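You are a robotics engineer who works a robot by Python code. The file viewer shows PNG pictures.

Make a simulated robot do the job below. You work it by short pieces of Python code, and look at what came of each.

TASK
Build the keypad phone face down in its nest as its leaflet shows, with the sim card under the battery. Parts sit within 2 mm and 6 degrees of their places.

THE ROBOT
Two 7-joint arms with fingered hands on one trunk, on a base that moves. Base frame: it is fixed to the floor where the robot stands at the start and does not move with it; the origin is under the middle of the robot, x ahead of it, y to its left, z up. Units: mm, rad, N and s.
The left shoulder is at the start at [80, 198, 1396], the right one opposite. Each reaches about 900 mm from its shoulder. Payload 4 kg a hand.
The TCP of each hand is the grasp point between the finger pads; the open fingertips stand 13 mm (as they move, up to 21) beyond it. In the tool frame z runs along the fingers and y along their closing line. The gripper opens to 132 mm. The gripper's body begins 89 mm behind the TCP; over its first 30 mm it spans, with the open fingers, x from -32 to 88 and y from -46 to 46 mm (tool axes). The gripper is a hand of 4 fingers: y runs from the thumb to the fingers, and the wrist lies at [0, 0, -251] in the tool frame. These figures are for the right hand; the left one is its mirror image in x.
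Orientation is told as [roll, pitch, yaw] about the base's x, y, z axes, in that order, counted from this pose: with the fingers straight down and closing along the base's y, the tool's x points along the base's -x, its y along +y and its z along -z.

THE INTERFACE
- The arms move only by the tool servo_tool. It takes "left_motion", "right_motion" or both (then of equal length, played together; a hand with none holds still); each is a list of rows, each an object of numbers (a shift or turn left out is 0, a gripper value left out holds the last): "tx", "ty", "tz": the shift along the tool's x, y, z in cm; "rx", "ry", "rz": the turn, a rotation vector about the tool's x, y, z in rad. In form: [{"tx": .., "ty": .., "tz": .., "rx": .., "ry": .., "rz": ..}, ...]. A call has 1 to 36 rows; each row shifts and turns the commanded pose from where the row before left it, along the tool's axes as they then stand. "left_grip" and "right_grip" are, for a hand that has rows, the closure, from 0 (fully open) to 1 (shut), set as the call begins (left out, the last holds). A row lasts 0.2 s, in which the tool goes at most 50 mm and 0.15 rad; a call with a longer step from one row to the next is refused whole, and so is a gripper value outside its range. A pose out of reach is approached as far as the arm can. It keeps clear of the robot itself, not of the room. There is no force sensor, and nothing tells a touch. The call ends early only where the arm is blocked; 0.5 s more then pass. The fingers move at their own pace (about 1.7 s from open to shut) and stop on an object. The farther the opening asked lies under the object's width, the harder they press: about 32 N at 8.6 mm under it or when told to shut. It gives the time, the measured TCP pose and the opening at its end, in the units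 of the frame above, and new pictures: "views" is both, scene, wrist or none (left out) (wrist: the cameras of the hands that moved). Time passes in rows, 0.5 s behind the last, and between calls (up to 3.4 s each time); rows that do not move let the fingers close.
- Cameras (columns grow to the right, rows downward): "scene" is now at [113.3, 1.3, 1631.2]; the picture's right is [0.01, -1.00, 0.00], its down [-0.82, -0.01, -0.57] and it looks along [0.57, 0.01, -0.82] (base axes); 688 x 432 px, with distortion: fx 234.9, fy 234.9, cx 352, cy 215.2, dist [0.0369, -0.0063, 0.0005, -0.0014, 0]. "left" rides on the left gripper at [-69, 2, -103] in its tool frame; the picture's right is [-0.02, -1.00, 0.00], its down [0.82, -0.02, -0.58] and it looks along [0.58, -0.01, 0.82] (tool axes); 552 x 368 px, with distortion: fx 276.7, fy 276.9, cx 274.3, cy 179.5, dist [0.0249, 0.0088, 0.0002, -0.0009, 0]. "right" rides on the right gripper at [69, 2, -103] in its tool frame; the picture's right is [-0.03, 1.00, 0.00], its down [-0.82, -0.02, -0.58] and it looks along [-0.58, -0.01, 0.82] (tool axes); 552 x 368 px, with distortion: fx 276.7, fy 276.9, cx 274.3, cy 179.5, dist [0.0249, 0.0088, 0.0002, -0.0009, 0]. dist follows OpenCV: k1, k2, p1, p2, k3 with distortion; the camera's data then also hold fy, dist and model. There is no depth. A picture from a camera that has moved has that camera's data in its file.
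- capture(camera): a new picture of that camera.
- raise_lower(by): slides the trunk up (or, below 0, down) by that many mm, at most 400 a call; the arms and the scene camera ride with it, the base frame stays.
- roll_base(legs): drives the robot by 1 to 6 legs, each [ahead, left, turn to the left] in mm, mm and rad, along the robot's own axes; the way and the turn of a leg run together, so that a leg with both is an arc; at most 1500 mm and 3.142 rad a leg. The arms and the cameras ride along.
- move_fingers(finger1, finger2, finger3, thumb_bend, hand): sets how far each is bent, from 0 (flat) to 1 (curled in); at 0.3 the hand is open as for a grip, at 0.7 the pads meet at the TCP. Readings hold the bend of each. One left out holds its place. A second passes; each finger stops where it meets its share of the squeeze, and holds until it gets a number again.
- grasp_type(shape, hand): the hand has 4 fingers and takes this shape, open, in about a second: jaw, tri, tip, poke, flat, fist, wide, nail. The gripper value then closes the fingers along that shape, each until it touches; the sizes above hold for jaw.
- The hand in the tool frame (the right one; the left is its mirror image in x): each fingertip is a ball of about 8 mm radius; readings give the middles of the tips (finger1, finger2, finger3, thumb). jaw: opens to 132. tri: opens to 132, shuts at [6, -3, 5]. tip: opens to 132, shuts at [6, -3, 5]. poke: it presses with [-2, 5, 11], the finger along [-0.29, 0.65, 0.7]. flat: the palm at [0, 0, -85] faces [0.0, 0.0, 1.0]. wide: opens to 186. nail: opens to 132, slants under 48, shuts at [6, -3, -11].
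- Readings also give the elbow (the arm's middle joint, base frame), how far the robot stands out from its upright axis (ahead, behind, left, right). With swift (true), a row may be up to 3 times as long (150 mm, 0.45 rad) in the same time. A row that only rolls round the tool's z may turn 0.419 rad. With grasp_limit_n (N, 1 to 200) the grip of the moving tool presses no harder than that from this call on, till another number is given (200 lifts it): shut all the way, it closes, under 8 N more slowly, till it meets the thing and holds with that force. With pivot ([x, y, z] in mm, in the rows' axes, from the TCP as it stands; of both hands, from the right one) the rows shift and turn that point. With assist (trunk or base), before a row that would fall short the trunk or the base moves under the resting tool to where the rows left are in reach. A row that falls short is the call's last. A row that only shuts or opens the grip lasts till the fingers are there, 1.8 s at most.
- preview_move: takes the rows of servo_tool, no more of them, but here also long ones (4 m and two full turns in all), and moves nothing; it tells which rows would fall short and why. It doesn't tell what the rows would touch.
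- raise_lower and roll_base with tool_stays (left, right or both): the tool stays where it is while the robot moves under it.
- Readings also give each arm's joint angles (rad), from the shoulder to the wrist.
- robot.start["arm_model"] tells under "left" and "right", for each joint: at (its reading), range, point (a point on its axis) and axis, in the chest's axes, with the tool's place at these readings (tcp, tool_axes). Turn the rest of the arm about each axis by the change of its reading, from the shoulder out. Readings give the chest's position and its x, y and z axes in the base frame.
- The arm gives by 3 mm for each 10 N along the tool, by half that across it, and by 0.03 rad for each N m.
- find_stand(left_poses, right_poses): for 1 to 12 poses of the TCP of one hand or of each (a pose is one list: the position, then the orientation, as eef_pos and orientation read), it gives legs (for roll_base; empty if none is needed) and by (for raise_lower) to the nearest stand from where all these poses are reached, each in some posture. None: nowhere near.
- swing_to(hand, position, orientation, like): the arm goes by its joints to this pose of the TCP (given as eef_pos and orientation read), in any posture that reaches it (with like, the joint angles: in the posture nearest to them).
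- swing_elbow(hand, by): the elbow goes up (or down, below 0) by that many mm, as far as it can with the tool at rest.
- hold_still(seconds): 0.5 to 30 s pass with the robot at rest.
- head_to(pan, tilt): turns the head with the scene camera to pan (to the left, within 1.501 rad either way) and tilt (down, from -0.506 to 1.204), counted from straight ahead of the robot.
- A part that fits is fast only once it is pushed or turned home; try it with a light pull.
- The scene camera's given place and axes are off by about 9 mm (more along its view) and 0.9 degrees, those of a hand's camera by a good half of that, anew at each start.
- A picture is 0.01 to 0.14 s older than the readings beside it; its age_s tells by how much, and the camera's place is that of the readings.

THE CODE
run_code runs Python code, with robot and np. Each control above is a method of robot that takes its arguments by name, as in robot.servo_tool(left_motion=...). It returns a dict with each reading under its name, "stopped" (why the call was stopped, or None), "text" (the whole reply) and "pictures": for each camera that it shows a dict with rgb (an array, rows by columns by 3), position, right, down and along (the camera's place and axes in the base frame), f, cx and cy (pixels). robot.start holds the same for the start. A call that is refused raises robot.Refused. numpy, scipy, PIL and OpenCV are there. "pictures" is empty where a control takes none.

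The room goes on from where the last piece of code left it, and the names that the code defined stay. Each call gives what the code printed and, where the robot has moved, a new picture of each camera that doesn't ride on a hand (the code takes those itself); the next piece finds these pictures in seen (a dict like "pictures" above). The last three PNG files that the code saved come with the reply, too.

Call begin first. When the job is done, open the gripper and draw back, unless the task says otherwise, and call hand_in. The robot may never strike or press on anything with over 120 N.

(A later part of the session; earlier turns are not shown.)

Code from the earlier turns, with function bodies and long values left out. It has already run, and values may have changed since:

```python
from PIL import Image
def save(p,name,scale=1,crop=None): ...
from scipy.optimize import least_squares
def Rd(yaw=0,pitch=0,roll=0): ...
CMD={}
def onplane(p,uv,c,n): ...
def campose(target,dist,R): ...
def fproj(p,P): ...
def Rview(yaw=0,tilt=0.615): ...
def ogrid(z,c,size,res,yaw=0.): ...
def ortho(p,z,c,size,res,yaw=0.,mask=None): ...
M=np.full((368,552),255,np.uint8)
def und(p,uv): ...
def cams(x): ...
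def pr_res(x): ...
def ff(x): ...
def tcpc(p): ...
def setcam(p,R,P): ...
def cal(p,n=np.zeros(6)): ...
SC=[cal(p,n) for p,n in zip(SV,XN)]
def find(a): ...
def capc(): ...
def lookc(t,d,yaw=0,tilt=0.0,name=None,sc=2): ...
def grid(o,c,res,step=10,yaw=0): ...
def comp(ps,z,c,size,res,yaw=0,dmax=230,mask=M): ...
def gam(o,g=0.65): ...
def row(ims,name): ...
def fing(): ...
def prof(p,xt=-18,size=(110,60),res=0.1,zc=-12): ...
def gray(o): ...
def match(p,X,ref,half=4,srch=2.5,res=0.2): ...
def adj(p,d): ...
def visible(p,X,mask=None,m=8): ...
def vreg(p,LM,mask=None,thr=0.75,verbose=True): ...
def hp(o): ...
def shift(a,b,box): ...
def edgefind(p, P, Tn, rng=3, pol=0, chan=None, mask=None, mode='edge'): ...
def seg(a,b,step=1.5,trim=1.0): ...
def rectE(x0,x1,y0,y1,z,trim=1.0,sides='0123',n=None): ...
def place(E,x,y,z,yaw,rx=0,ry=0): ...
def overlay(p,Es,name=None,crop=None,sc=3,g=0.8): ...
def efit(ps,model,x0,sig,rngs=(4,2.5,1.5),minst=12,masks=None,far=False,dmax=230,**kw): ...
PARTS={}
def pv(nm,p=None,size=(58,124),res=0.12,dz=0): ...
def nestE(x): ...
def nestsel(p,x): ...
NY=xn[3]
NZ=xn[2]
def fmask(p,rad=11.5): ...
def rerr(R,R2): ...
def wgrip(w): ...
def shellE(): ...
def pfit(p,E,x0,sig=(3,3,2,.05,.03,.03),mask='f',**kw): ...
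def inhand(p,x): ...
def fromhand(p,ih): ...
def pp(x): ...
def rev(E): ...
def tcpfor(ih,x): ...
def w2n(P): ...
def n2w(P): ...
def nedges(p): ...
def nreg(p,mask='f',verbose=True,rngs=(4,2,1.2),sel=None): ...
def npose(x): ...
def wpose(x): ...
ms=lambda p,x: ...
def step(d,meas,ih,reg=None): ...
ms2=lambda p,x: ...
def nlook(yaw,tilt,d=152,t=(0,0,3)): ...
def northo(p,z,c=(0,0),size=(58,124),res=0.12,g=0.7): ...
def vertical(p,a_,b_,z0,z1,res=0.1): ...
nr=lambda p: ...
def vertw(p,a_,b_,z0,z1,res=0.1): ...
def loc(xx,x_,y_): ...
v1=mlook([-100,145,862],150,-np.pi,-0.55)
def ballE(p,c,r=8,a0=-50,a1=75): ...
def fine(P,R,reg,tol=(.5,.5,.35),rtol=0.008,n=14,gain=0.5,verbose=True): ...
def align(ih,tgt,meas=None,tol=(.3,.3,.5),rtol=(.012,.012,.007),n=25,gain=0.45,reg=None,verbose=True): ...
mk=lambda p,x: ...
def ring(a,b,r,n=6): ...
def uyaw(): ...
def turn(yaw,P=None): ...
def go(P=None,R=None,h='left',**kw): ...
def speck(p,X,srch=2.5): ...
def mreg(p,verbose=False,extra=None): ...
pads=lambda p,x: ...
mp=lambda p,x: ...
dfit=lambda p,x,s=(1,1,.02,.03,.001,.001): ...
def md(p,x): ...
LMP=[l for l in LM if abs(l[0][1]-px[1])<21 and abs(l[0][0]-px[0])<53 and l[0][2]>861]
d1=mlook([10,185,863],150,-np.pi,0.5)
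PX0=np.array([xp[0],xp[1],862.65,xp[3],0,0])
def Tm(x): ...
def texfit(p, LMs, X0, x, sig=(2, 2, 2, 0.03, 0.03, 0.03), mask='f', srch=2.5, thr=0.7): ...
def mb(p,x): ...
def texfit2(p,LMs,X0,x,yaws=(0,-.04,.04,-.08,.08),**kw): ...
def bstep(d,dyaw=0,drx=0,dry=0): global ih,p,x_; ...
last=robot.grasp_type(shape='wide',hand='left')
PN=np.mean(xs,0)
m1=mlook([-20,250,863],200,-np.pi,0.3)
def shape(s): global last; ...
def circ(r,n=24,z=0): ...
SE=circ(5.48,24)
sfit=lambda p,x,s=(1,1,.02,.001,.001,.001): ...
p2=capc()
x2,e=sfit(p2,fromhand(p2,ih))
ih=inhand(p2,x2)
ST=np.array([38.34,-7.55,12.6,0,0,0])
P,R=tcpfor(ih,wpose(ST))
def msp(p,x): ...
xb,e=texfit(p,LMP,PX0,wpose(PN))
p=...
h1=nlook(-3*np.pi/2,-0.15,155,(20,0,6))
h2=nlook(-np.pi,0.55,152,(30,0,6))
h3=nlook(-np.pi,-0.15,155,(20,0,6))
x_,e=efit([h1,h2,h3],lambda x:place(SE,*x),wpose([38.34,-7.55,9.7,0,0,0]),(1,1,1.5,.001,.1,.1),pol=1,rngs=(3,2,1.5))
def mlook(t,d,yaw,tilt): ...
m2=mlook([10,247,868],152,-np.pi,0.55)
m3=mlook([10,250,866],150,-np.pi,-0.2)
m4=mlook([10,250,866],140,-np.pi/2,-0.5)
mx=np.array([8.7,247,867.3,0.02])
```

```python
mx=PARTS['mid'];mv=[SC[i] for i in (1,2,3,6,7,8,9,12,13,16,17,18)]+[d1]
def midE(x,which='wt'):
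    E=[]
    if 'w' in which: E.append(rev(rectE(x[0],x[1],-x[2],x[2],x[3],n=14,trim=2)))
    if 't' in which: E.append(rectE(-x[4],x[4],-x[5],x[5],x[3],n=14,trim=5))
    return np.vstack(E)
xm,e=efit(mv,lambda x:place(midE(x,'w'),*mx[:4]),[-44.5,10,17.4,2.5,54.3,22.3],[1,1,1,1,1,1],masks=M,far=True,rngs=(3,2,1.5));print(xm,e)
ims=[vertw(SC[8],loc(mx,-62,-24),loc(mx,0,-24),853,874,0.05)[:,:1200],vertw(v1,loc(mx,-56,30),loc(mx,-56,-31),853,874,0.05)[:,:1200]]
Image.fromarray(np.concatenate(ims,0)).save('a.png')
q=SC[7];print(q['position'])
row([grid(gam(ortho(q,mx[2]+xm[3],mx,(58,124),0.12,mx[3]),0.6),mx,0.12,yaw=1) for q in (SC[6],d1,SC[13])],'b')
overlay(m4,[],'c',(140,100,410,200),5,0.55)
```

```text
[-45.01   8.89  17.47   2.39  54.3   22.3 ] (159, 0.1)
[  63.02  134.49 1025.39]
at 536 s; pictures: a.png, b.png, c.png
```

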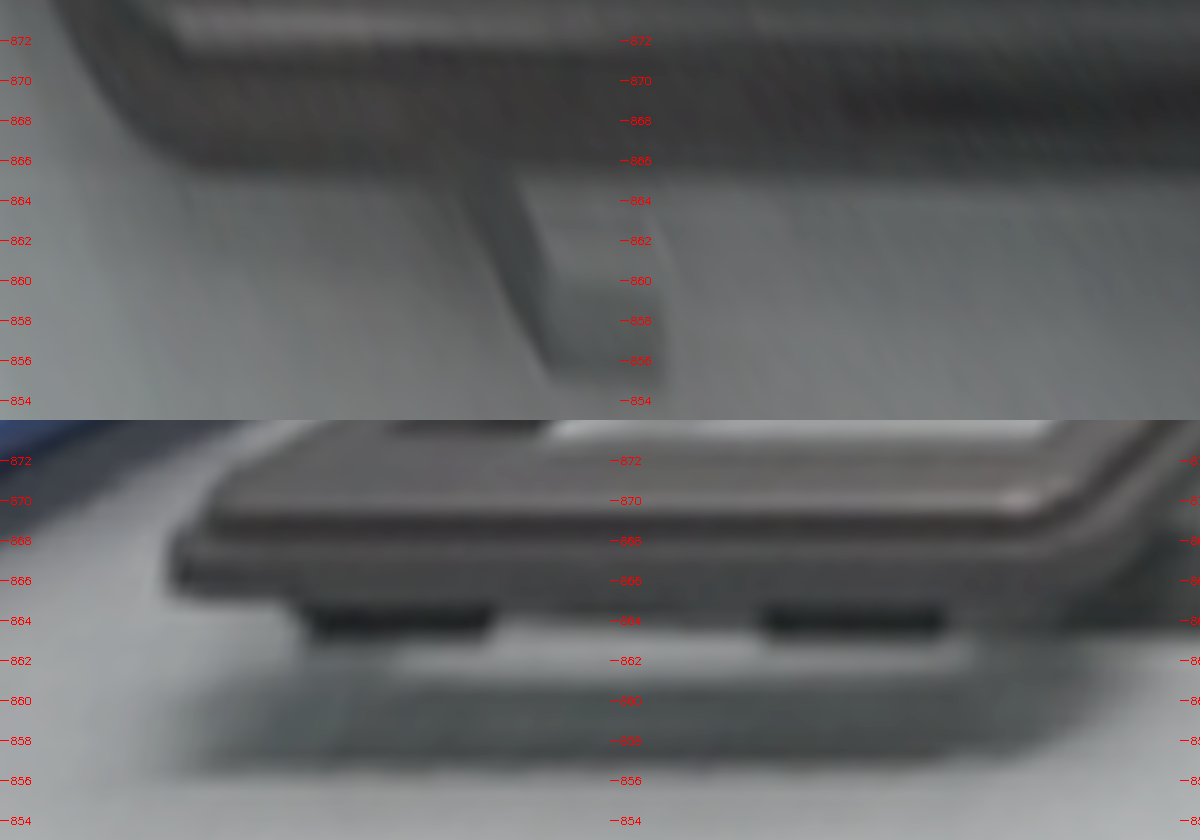

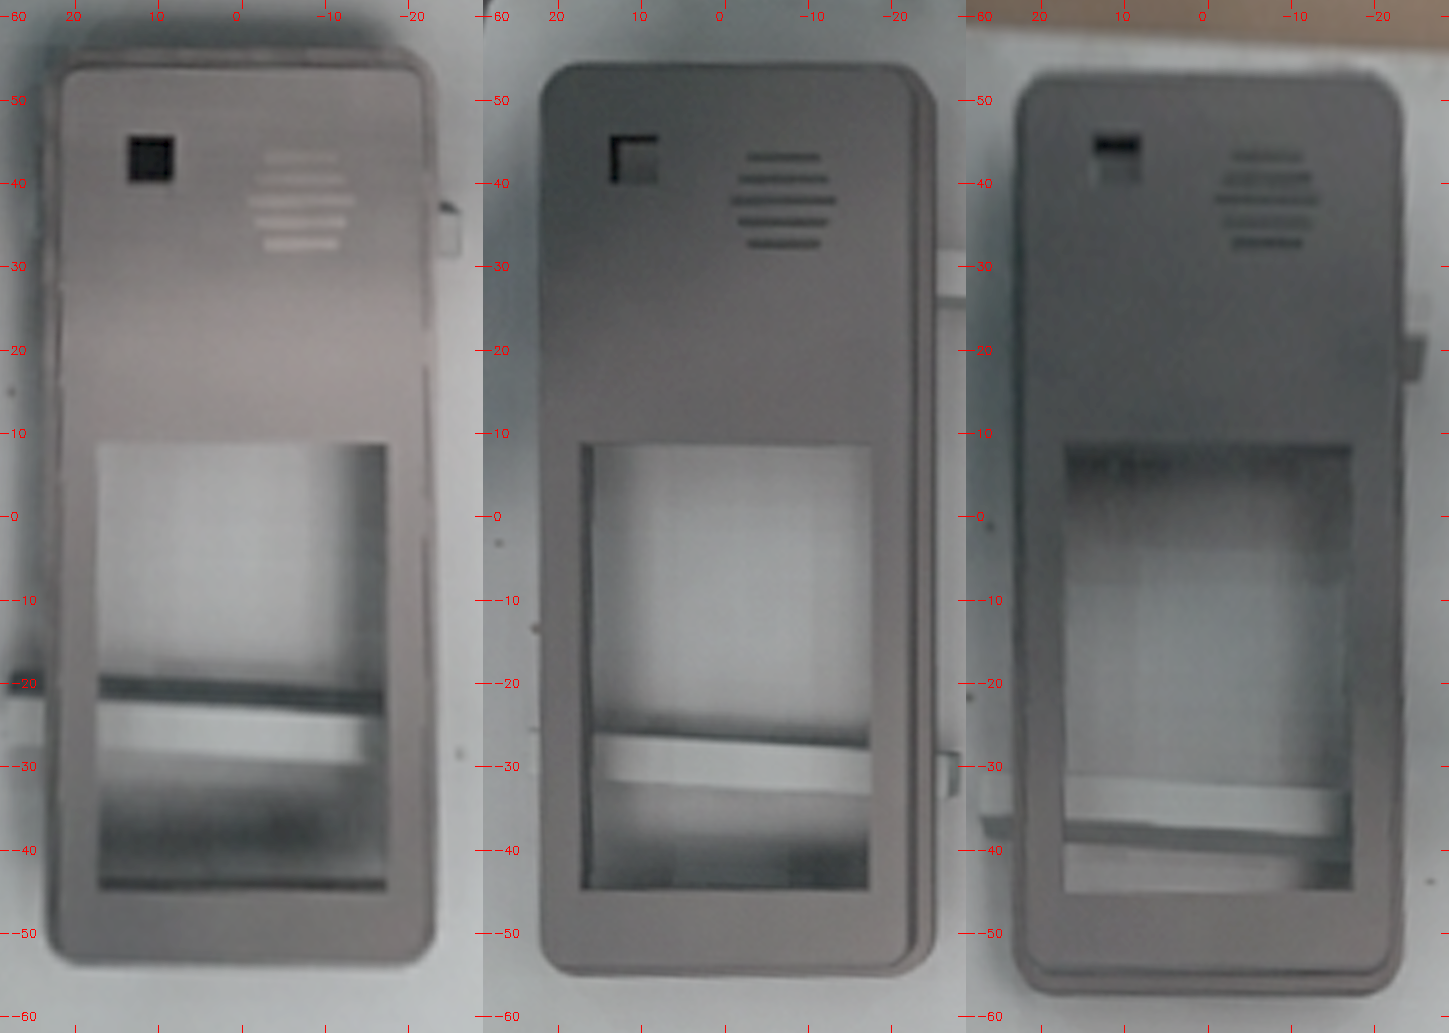

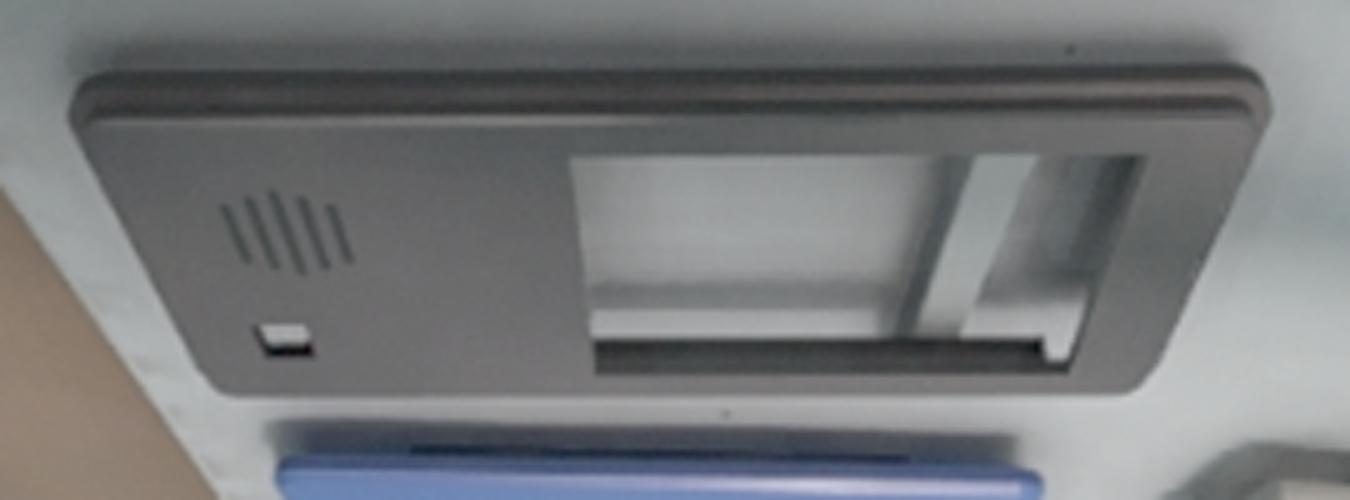

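```python
WIN=rev(rectE(-45.0,8.9,-17.47,17.47,0,n=16,trim=2));HOLE=rev(rectE(40.0,45.7,8.1,13.8,0,n=3,trim=1.2));BAND=rectE(-55.95,55.95,-23.95,23.95,-2.4,n=20,trim=6)
ZM=mx[2]+xm[3];MX_old=np.array([mx[0],mx[1],ZM,mx[3],0,0])
# texture landmarks on the top face: grille, hole, window corners
LMM=[(place(np.array([[x_,y_,0,1,0,0.]]),*MX_old)[0,:3],[d1,SC[13],SC[7],SC[9]]) for x_,y_ in ((43,-3),(43,-11),(33,-3),(33,-11),(38,-1),(38,-13),(38,-7))]
x_,e=efit([m1,m2,m3,m4],lambda x:place(WIN,*x),[9,247,866.5,0.025,0.13,0],(3,3,3,.05,.1,.05),rngs=(8,5,3,2,1.5),far=True,masks=M);print(pp(x_),e)
x_,e=efit([m1,m2,m3,m4],lambda x:place(np.vstack([WIN,HOLE]),*x),x_,(3,3,3,.05,.1,.05),rngs=(2,1.5,1.2),masks=M);print(pp(x_),e)
MX=x_.copy()
ims=[overlay(q,[place(np.vstack([WIN,HOLE]),*MX),place(BAND,*MX)],crop=c_,sc=3) for q,c_ in((m2,(210,60,340,300)),(m3,(210,60,340,300)))]
row(ims,'a');overlay(m4,[place(np.vstack([WIN,HOLE]),*MX),place(BAND,*MX)],'b',(140,100,410,200),5,0.55)
for x__ in(-56,-18,18,56):
    print(x__,[place(np.array([[x__,y__,z__,1,0,0.]]),*MX)[0,:3] for y__,z__ in((-24,-2.3),(-24,-4.8),(24,-2.3))])
```

```text
xyz=[ 10.04 243.09 869.97] yaw,rx,ry(mrad)=[ 51.8  155.95   9.25] (28, 0.03)
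xyz=[ 10.26 242.23 869.86] yaw,rx,ry(mrad)=[ 40.81 106.56   0.42] (117, 0.08)
-56 [array([-44.73, 216.34, 865.04]), array([-44.75, 216.61, 862.56]), array([-46.68, 264.03, 870.15])]
-18 [array([ -6.77, 217.89, 865.03]), array([ -6.78, 218.16, 862.54]), array([ -8.71, 265.58, 870.13])]
18 [array([ 29.2 , 219.36, 865.01]), array([ 29.19, 219.63, 862.52]), array([ 27.26, 267.05, 870.12])]
56 [array([ 67.17, 220.91, 864.99]), array([ 67.16, 221.18, 862.51]), array([ 65.23, 268.6 , 870.1 ])]
at 536 s; pictures: a.png, b.png
```

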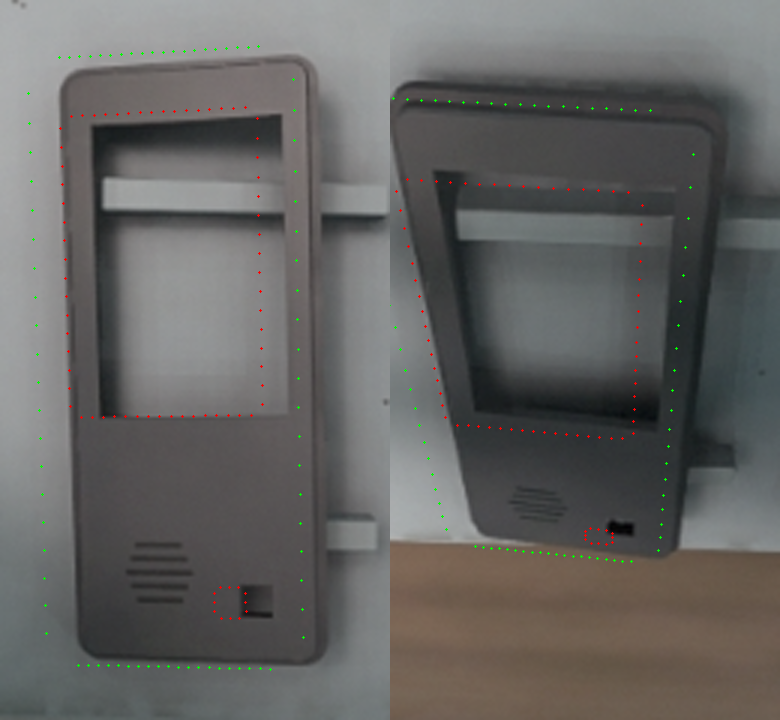

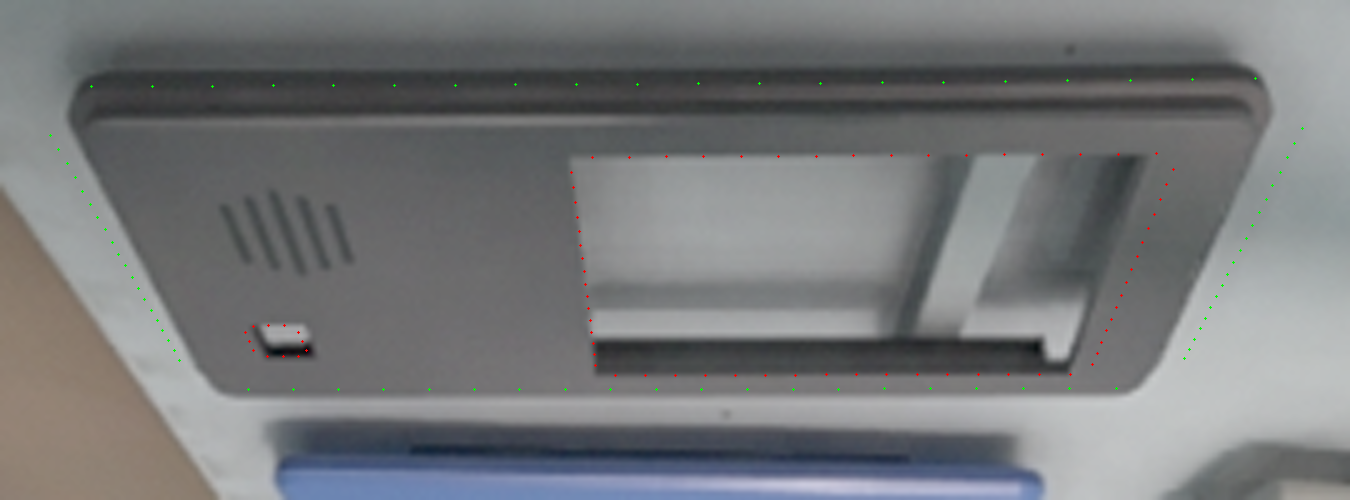

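```python
cor=np.array([[-45,-17.47,0,1,0,0],[-45,17.47,0,1,0,0],[8.9,17.47,0,1,0,0],[8.9,-17.47,0,1,0,0.]])
U2=np.array([(92,126),(282,115),(288,414),(101,417)])/3+[210,60]-0.33;U4=np.array([(1146,155),(1071,372),(596,374),(570,156)])/5+[140,100]-0.4
s=least_squares(lambda x:np.r_[(fproj(m2,place(cor,*x)[:,:3])-U2).ravel(),(fproj(m4,place(cor,*x)[:,:3])-U4).ravel()],[9,247,866.5,0.025,0.13,0]);print(pp(s.x),abs(s.fun).max())
x_,e=efit([m1,m2,m3,m4],lambda x:place(np.vstack([WIN,HOLE]),*x),s.x,(1,1,1,.02,.03,.02),rngs=(2,1.5,1.2),masks=M);print(pp(x_),e)
MX=x_.copy()
ims=[overlay(q,[place(np.vstack([WIN,HOLE]),*MX),place(BAND,*MX)],crop=c_,sc=3) for q,c_ in((m2,(210,60,340,300)),(m3,(210,60,340,300)))]
row(ims,'a');overlay(m4,[place(np.vstack([WIN,HOLE]),*MX),place(BAND,*MX)],'b',(140,100,410,200),5,0.55)
for x__ in(-56,-18,18,56):
    print(x__,[place(np.array([[x__,y__,z__,1,0,0.]]),*MX)[0,:3] for y__,z__ in((-24,-2.3),(-24,-4.8),(24,-2.3))])
```

```text
xyz=[ 10.72 247.39 866.44] yaw,rx,ry(mrad)=[ 44.48 135.32   2.62] 0.5282547751994571
xyz=[ 10.86 247.12 866.78] yaw,rx,ry(mrad)=[ 42.41 140.09   0.  ] (243, 0.13)
-56 [array([-44.1 , 221.33, 861.15]), array([-44.11, 221.67, 858.67]), array([-46.12, 268.81, 867.85])]
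-18 [array([ -6.13, 222.94, 861.15]), array([ -6.15, 223.29, 858.67]), array([ -8.15, 270.42, 867.85])]
18 [array([ 29.83, 224.46, 861.15]), array([ 29.82, 224.81, 858.67]), array([ 27.82, 271.95, 867.85])]
56 [array([ 67.8 , 226.07, 861.15]), array([ 67.78, 226.42, 858.67]), array([ 65.78, 273.56, 867.85])]
at 536 s; pictures: a.png, b.png
```

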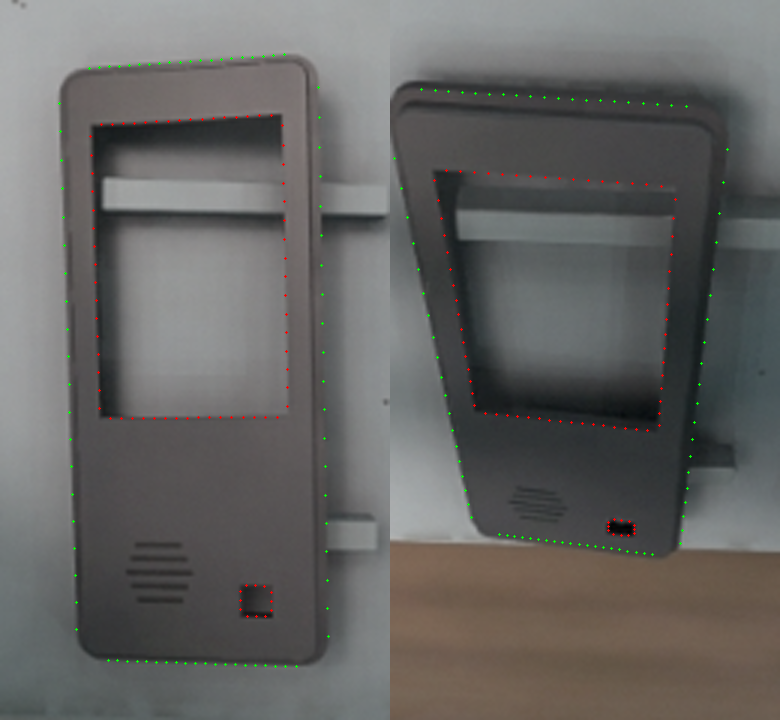

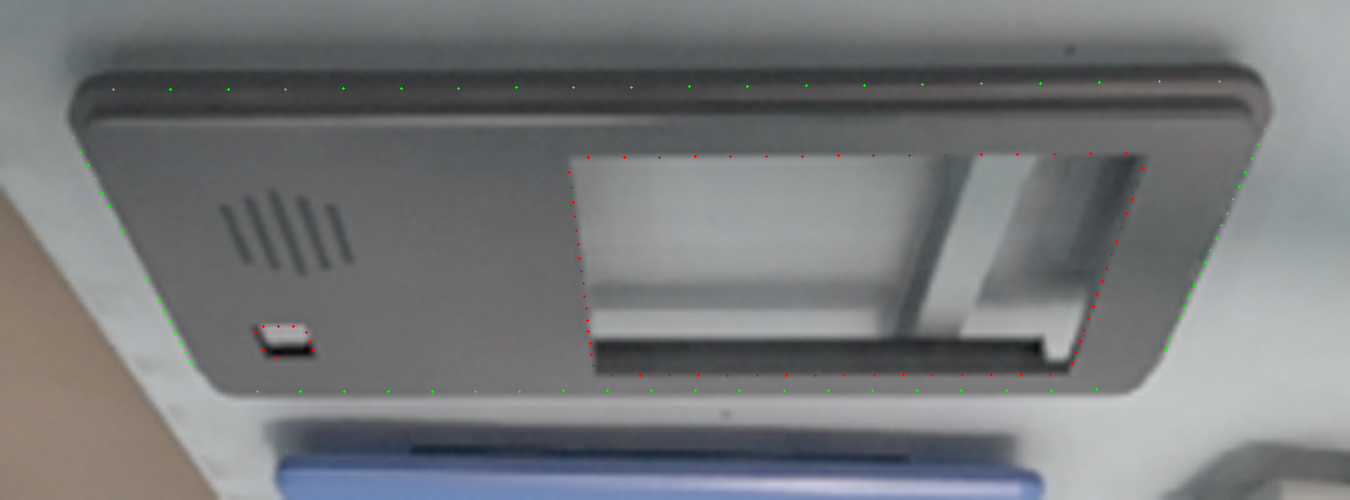

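```python
go(CMD['left'][0]+[0,0,30],quiet=True);turn(-np.pi,[10,240,925]);shape('nail');go(grip=wgrip(45.5),wait=8,quiet=True);fing()
Rp,tp=Tm(MX);Rg=Rp@Rd(-np.pi);Pg=tp+Rp@np.array([0,0,-3.75])-Rg@np.array([-0.9,-0.35,-3.4]);up=Rp[:,2]
go(Pg+up*25,Rg,step=10,wait=2)
ME=np.vstack([WIN,HOLE])
mfit=lambda p,x,s=(1,1,1,.02,.03,.02):pfit(p,np.vstack([ME,BAND[np.r_[0:20,40:60]]]),x,sig=s,rngs=(2.5,1.5,1.2),minst=8)
p=fine(Pg+up*7,Rg,mreg,tol=(.8,.8,1));mreg(capc(),True);x_,e=mfit(p,MX);print(pp(x_),e,pp(MX))
overlay(p,[place(ME,*MX),place(BAND,*MX)],'a',None,2)
```

```text
nail 44.3 [0.6, 0.6, 0.6, 0.43] [[-17.7, 31.5, -11.0], [17.7, 31.7, -10.7], [17.8, -30.8, -11.3], [-19.1, -30.7, -11.0]]
left P=[ 12.06 246.34 882.9 ] rpy=[-0.134, 0.0, -3.101] w=44.4 err=[ 0.19  2.01 -1.5 ] rerr=[-0.006, -0.0, -0.002] q=[0.162, 0.211, 0.25, 1.337, 0.654, -2.22, -0.937] stop=None
  fine 0 [ -0.27   1.15 -15.78] [7.37 0.03 2.32]
  fine 1 [ 0.61  0.57 -0.16] [7.5  1.92 2.7 ]
mreg 6 6 [-0.42  0.4  -0.55  0.31  0.16 -0.17] 0.09
xyz=[ 10.88 247.07 866.91] yaw,rx,ry(mrad)=[ 40.1  134.48  -1.11] (73, 0.1) xyz=[ 10.86 247.12 866.78] yaw,rx,ry(mrad)=[ 42.41 140.09   0.  ]
at 548 s; pictures: scene, a.png
```

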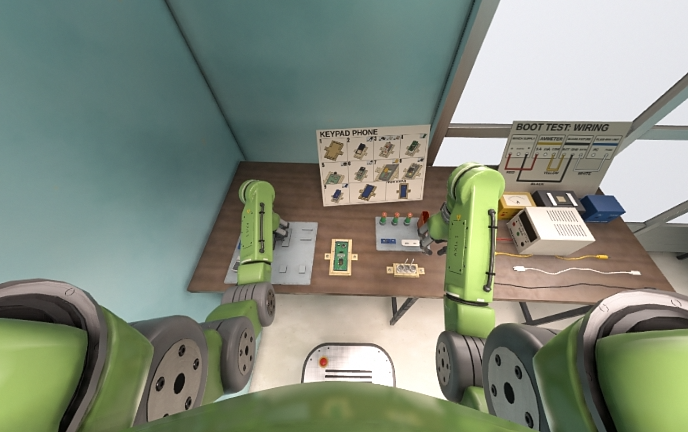

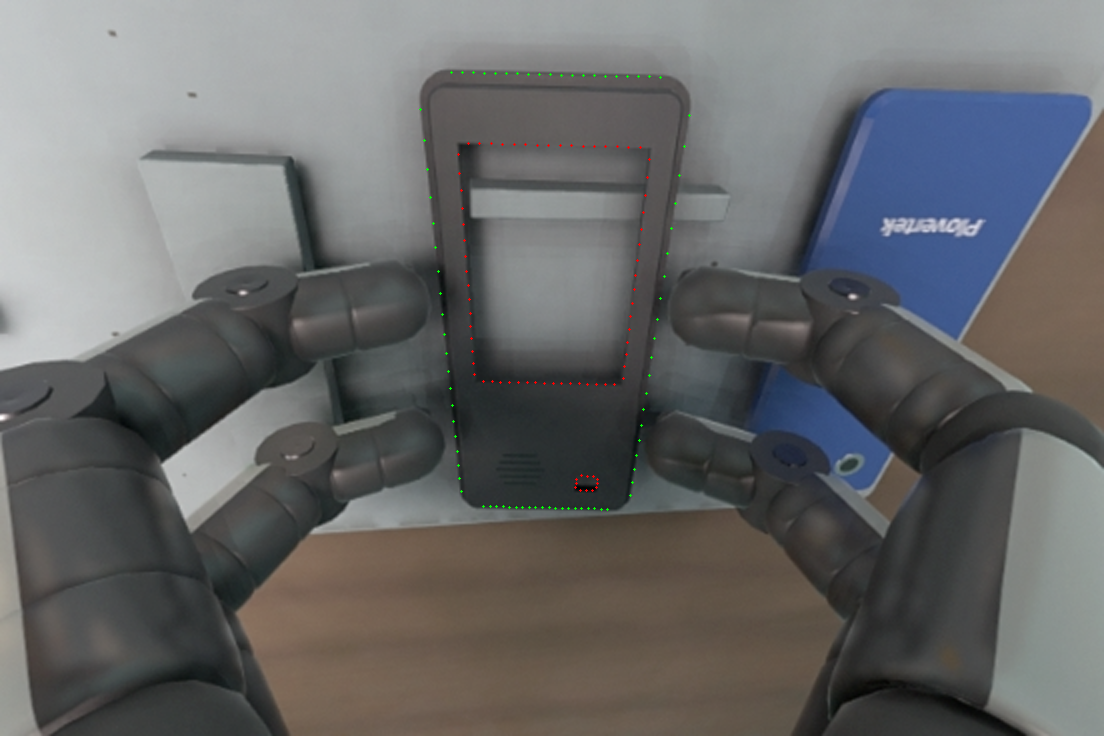

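```python
p0=fine(Pg,Rg,mreg,tol=(.9,.5,.3),rtol=0.009,n=20)
x0,e=mfit(p0,MX);print(pp(x0),e);ih0=inhand(p0,x0);print(ih0[0],inhand(p0,MX)[0])
go(grip=1,lim=5,wait=6,quiet=True);fing()
p1=mreg(capc());x_,e=mfit(p1,MX);print(pp(x_),e,p1['T'][0]-Pg);ih=inhand(p1,x_);print(ih[0])
cr=(150,10,400,280)
row([overlay(p0,[place(ME,*x0)],crop=cr,sc=2.8),overlay(p1,[place(ME,*x_)],crop=cr,sc=2.8)],'a')
```

```text
fine 0 [ 0.56  1.56 -7.08] [7.49 1.92 2.71]
  fine 1 [ 0.4   1.8  -0.29] [-0.85 -1.61  1.25]
  fine 2 [0.22 0.06 0.43] [-1.5  -3.2   1.67]
  fine 3 [0.21 0.14 0.28] [-1.67 -2.59  1.85]
xyz=[ 10.87 247.01 866.82] yaw,rx,ry(mrad)=[ 41.16 128.95   2.07] (66, 0.09)
[-0.7  -0.43 -7.47] [-0.7  -0.54 -7.41]
nail 40.9 [0.61, 0.62, 0.62, 0.47] [[-18.3, 29.0, -11.0], [18.0, 29.6, -10.9], [18.2, -28.1, -10.3], [-18.9, -28.0, -10.0]]
xyz=[ 10.88 246.21 866.74] yaw,rx,ry(mrad)=[ 47.96 140.17  -4.03] (66, 0.11) [-0.15 -0.35  0.2 ]
[-0.77  0.24 -6.99]
at 552 s; pictures: scene, a.png
```

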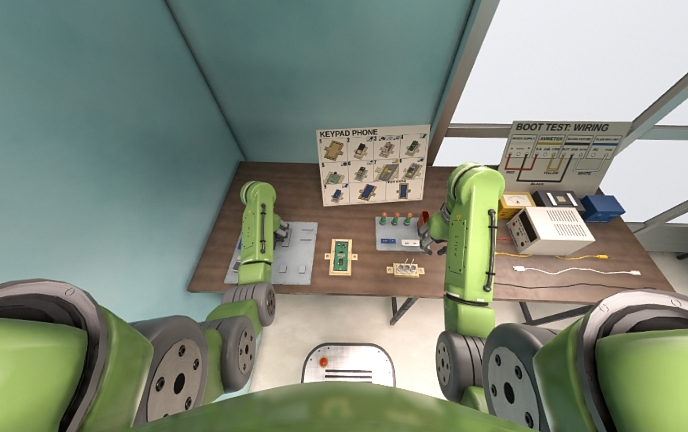

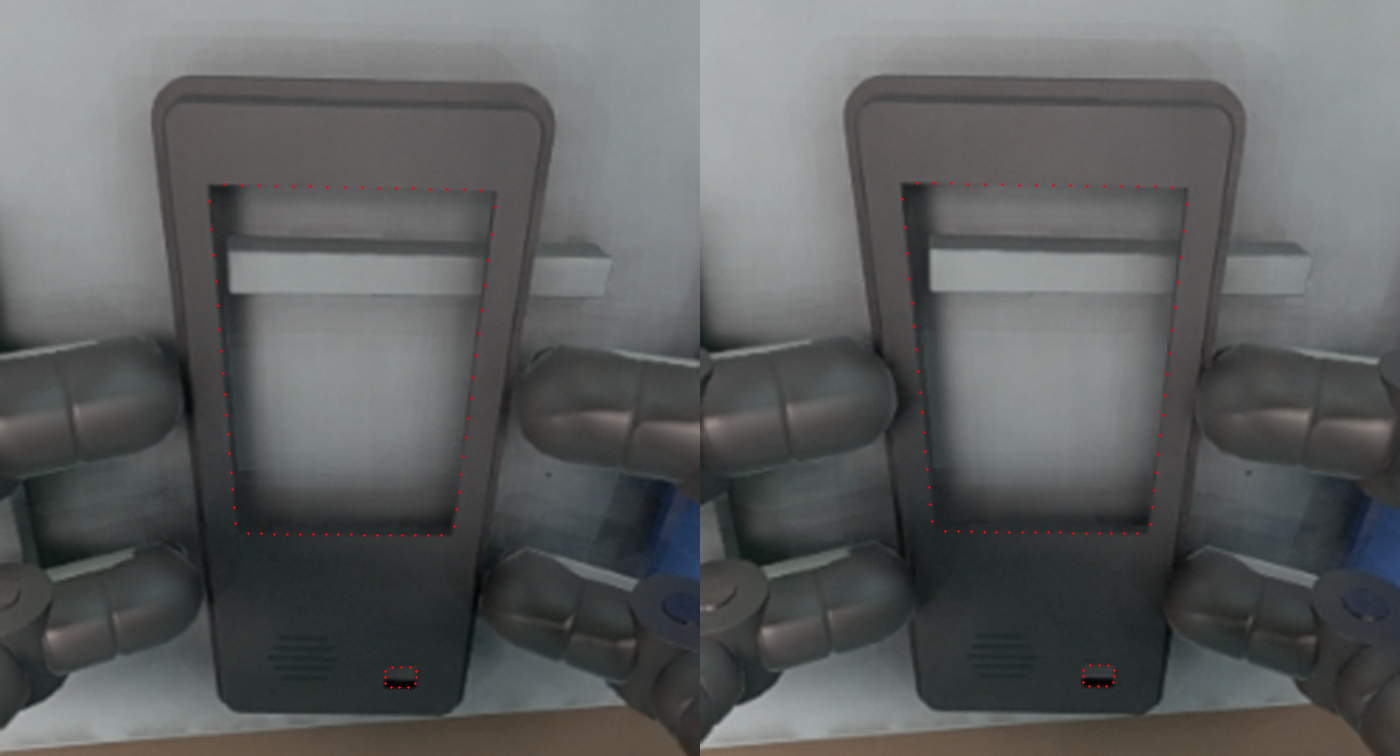

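```python
go(CMD['left'][0]+up*14,step=4,wait=1,quiet=True);fing()
p2=capc();x_,e=mfit(p2,fromhand(p2,ih));print(pp(x_),e,inhand(p2,x_)[0]);ih=inhand(p2,x_)
go(CMD['left'][0]+[0,0,20],step=8,quiet=True)
MT_=np.array([0.15,0.08,19.5,-.003,0,0]);P,R=tcpfor(ih,wpose(MT_))
go(np.r_[CMD['left'][0][:2],P[2]+20],R,rstep=0.04,wait=1,quiet=True)
p3=capc();x_,e=mfit(p3,fromhand(p3,ih));print(pp(x_),e,inhand(p3,x_)[0]);fing()
go(P+[0,0,20],R,step=25,quiet=True);go(P+[0,0,3],R,step=6,wait=2)
p=nreg(capc());x0=fromhand(p,ih);x_,e=mfit(p,x0);print(pp(npose(x_)),e,'pred',pp(npose(x0)));fing()
overlay(p,[place(ME,*x_),place(BAND,*x_),p['nE']],'a',(130,0,420,290),3.5)
```

```text
nail 40.9 [0.61, 0.62, 0.62, 0.47] [[-18.3, 29.0, -11.0], [18.0, 29.6, -10.9], [18.2, -28.1, -10.3], [-18.9, -28.0, -10.0]]
xyz=[ 12.08 243.92 880.29] yaw,rx,ry(mrad)=[ 48.16 143.97  -3.98] (64, 0.12) [-0.74  0.28 -6.78]
xyz=[ 13.02 246.64 895.04] yaw,rx,ry(mrad)=[ -3.44  -6.86 -18.6 ] (73, 0.11) [-0.17  0.29 -5.47]
nail 40.9 [0.61, 0.62, 0.62, 0.47] [[-18.3, 29.0, -11.0], [18.0, 29.6, -10.9], [18.2, -28.1, -10.3], [-18.9, -28.0, -10.0]]
left P=[-63.11 -20.71 873.7 ] rpy=[0.008, -0.004, 3.131] w=40.8 err=[-1.14  3.06 -1.11] rerr=[-0.005, -0.0, 0.007] q=[-0.408, -0.002, 0.375, 1.443, 0.843, -2.29, -0.342] stop=None
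nreg 76 [-1.06 -0.21  0.18 -0.07  0.77  0.04] 0.06 sd [0.1  0.13 0.07]
xyz=[ 0.11  1.12 21.56] yaw,rx,ry(mrad)=[  0.35  15.16 -14.26] (83, 0.15) pred xyz=[-0.05  1.41 21.63] yaw,rx,ry(mrad)=[ 2.05 -5.36  1.18]
nail 40.8 [0.61, 0.62, 0.62, 0.47] [[-18.5, 29.3, -9.8], [18.0, 29.6, -10.9], [18.2, -28.1, -10.3], [-18.7, -27.5, -10.9]]
at 560 s; pictures: scene, a.png
```

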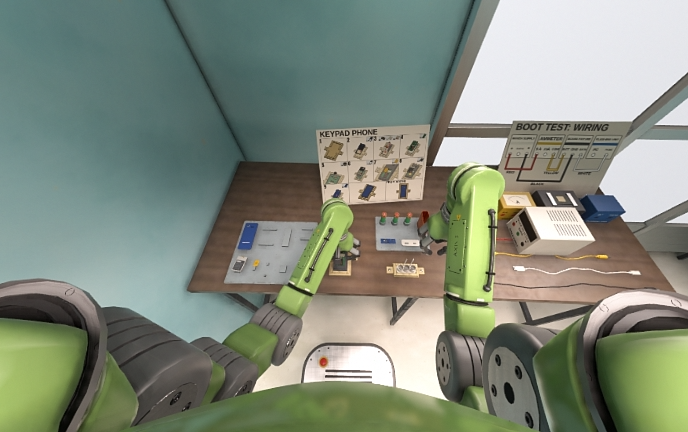

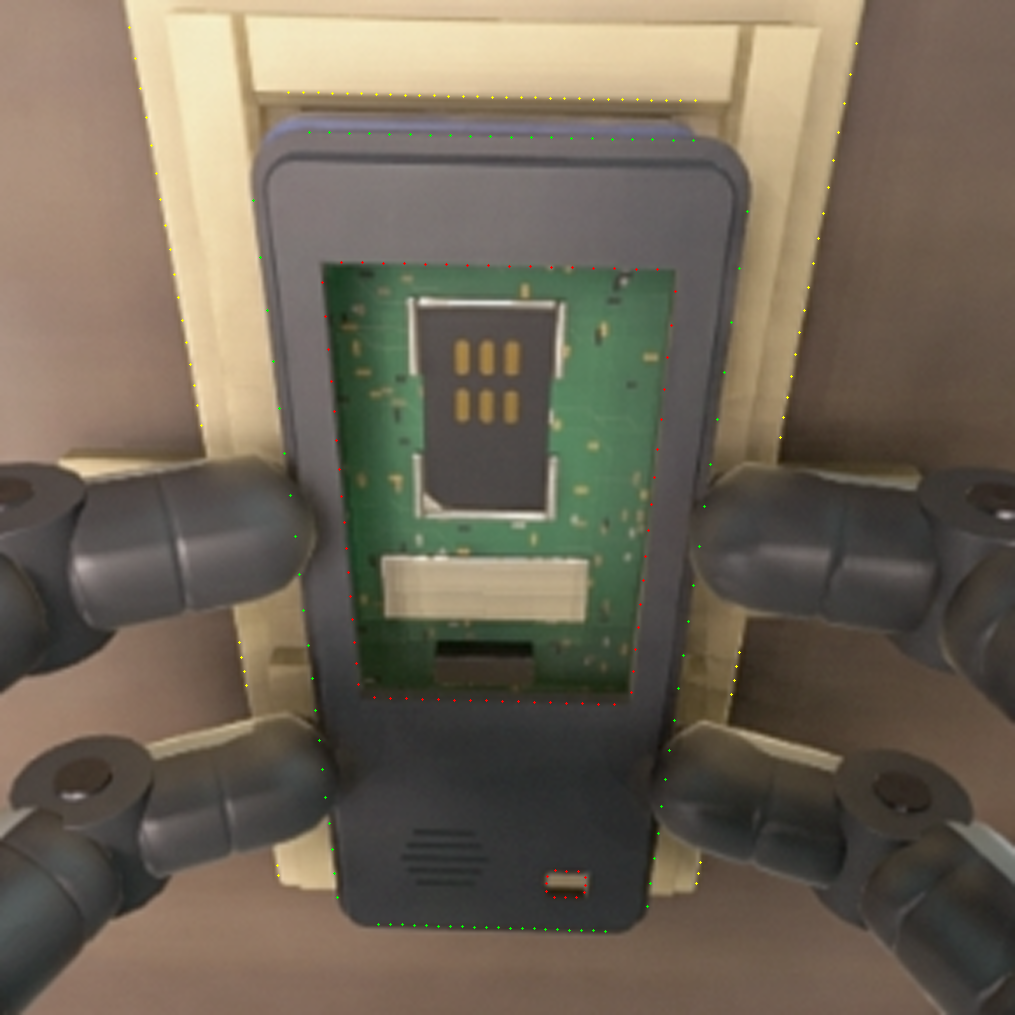

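```python
ME2=np.vstack([WIN[np.r_[0:16,32:64]],BAND])
mf=lambda p,x,s=(1,1,.15,.02,.003,.003):pfit(p,ME2,x,sig=s,rngs=(2,1.5,1.2),minst=8)
for q in (p1,p2,p3,p):
    y,e=mf(q,fromhand(q,ih),(1,1,1,.02,.02,.02));y2,e2=mf(q,fromhand(q,ih));print(inhand(q,y)[0],(y-fromhand(q,ih))[3:]*1000,e,inhand(q,y2)[0])
def mm(p,x):
    y,e=mf(p,x)
    if e[0]<50 or abs(y[:2]-x[:2]).max()>0.8: raise RuntimeError(f'slip {y-x} {e}')
    return y
MT_[2]=16.8
p,x_,ok=align(ih,MT_,mm,tol=(.3,.3,.6),rtol=(.01,.007,.004),n=25)
overlay(p,[place(ME2,*x_),p['nE']],'a',(130,0,420,290),3.5)
```

```text
[-1.13  0.2  -7.25] [ 0.13 -2.77 -7.72] (88, 0.13) [-1.12  0.22 -7.19]
[-1.04  0.27 -7.09] [-0.14  5.52 -9.62] (84, 0.11) [-1.03  0.26 -7.07]
[-0.91  0.19 -6.4 ] [ -2.82   2.29 -18.04] (85, 0.09) [-1.01  0.22 -6.99]
[-1.05  0.4  -6.83] [-1.37 -1.77 -8.9 ] (76, 0.1) [-1.06  0.39 -6.77]
  al 0 xyz=[-0.37  1.31 21.63] yaw,rx,ry(mrad)=[ 0.52 -6.37 -2.56] cmdz 15.7 tcpz 14.8
  al 1 xyz=[ 0.27 -0.09 16.8 ] yaw,rx,ry(mrad)=[-1.11 -2.18  2.46] cmdz 11.4 tcpz 9.8
  al 2 xyz=[ 0.26 -0.17 17.07] yaw,rx,ry(mrad)=[-0.86 -3.09  2.58] cmdz 11.4 tcpz 10.0
at 562 s; pictures: scene, a.png
```

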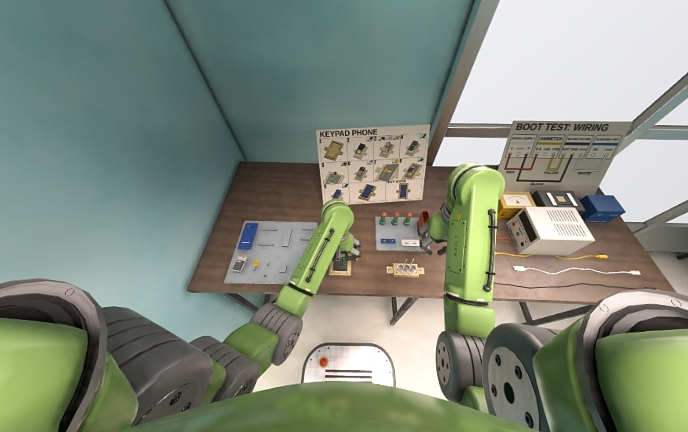

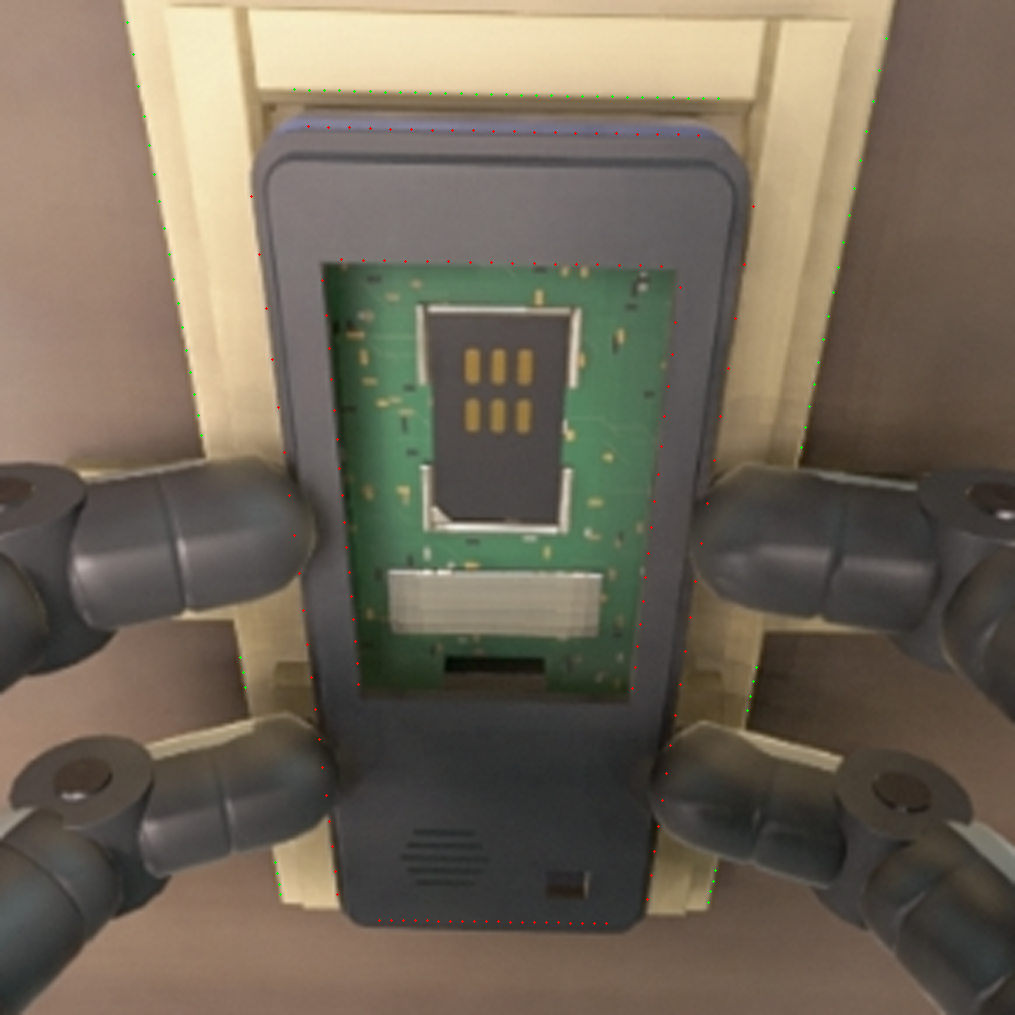

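```python
ME2=np.vstack([WIN[np.r_[0:16,32:64]],BAND[np.r_[0:20,40:80]],rectE(-54,54,-22,22,-0.1,sides='1',n=20,trim=5)])
mm2=lambda p,x:mf(p,x,(1,1,.6,.02,.01,.01))[0]
for i in range(5):
    e=MT_-npose(x_);p,x_=step([.35*e[0],.35*e[1],-1.0],mm2,ih)
overlay(p,[place(ME2,*x_),p['nE']],'a',(130,0,420,290),3.5)
```

```text
part xyz=[ 0.59  0.39 16.34] yaw,rx,ry(mrad)=[ 0.63  2.65 -9.35] slip [ 0.01 -0.18  0.18] cmdz 869.5 tcpz 868.5 40.8
  part xyz=[ 0.54  0.96 15.7 ] yaw,rx,ry(mrad)=[ 0.46  4.48 -9.67] slip [ 0.07 -0.19  0.13] cmdz 868.5 tcpz 867.9 40.8
  part xyz=[ 0.53  0.6  13.35] yaw,rx,ry(mrad)=[  2.44  -2.33 -12.95] slip [ 0.26 -0.07 -0.44] cmdz 867.5 tcpz 866.1 40.4
  part xyz=[ 0.68  0.17 12.64] yaw,rx,ry(mrad)=[  0.69  -5.9  -12.7 ] slip [ 0.39 -0.14 -0.84] cmdz 866.5 tcpz 865.8 40.4
  part xyz=[ 0.32  0.58 13.47] yaw,rx,ry(mrad)=[-0.99 -7.47 11.23] slip [-0.05  0.15  0.36] cmdz 865.5 tcpz 865.4 40.7
at 564 s; pictures: scene, a.png
```

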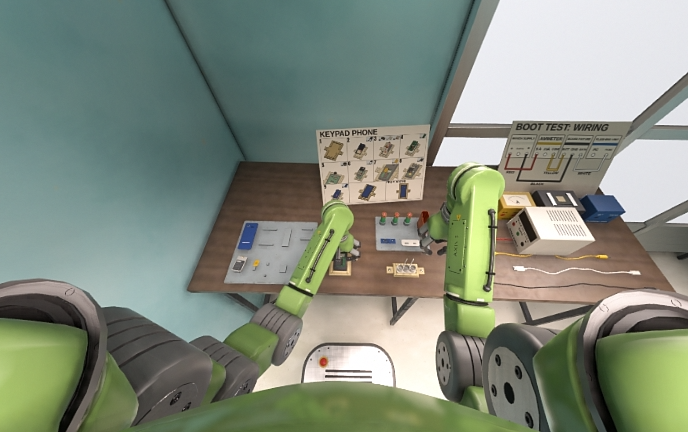

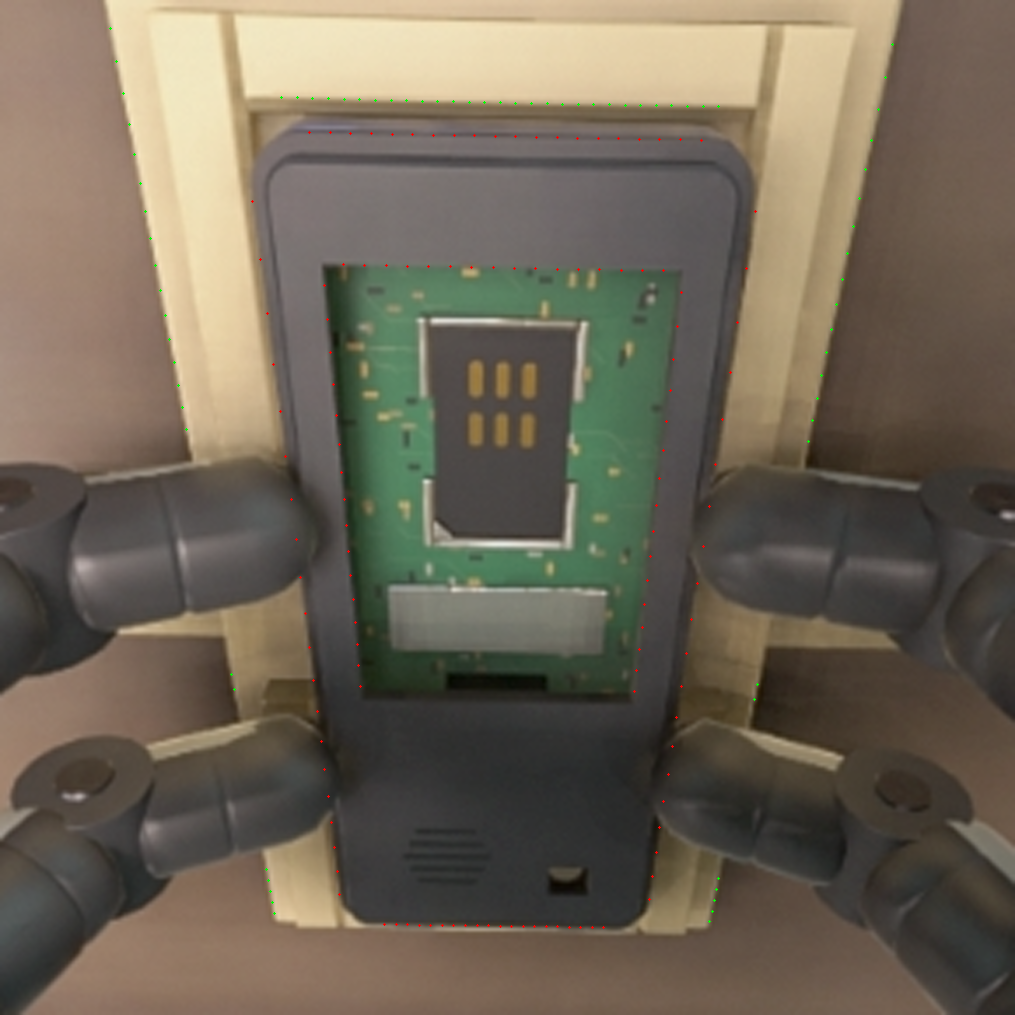

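```python
go(grip=wgrip(46),wait=3,quiet=True);fing()
go(CMD['left'][0]+[0,0,12],step=4,quiet=True);shape('wide')
def nlook(yaw,tilt,d=152,t=(0,0,3),zmin=22):
    Rv=Rview(yaw+NY,tilt);P=campose(n2w(t),d,Rv)
    lo=min((P+Rv@np.array(t_))[2] for t_ in last['left_fingertips'])-9.5
    if lo<NZ+zmin: P[2]+=NZ+zmin-lo
    if abs(yaw-uyaw())>2: turn(yaw,CMD['left'][0]+[0,0,20])
    go(P,Rv,wait=2,quiet=True);return nreg(capc(),M)
def survey():
    return [nlook(-np.pi,0.55,152,(0,0,12)),nlook(-np.pi,-0.2,160,(0,0,10)),nlook(-np.pi/2,-0.4,145,(0,0,8)),nlook(-np.pi,0.1,160,(0,0,10)),nlook(-3*np.pi/2,-0.4,145,(0,0,8))]
u=survey()
def midpose(u,x0):
    return efit(u,lambda x:place(ME,*x),x0,(1,1,1,.02,.03,.02),rngs=(3,2,1.5,1.2),masks=M)
x_,e=midpose(u,wpose([.3,.2,13.4,-.003,0,0]));print(pp(npose(x_)),e);MN=npose(x_)
def sides(u,name):
    Image.fromarray(np.concatenate([vertical(u[2],(-62,-24),(62,-24),-3,21,0.1)[:,:1230],vertical(u[4],(-62,24),(62,24),-3,21,0.1)[:,:1230],vertical(u[1],(-56,62),(-56,-62),-3,21,0.1)[:,:1230]],0)).save(name+'.png')
sides(u,'a');row([northo(u[0],13.4),northo(u[0],5.6)],'b')
```

```text
nail 47.3 [0.6, 0.6, 0.6, 0.43] [[-18.6, 30.8, -11.2], [18.0, 30.4, -10.7], [18.3, -31.8, -10.8], [-19.4, -30.9, -10.9]]
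nreg 188 [-1.   -0.46  0.17 -0.49  1.82 -0.77] 0.06 sd [0.14 0.16 0.05]
nreg 178 [ 0.42 -0.51  0.56 -0.27 -1.09  1.11] 0.1 sd [0.07 0.12 0.1 ]
nreg 95 [ 0.95 -0.62 -1.65 -1.78 -0.19  0.33] 0.09 sd [0.1  0.17 0.21]
nreg 178 [ 0.09 -0.33 -0.77  0.19  1.23 -0.82] 0.11 sd [0.12 0.14 0.09]
nreg 94 [-0.47  0.25 -0.56 -0.39  0.57  0.75] 0.04 sd [0.1  0.18 0.22]
xyz=[ 0.27  0.67 13.37] yaw,rx,ry(mrad)=[-2.22  0.17 -0.4 ] (302, 0.16)
at 582 s; pictures: scene, a.png, b.png
```

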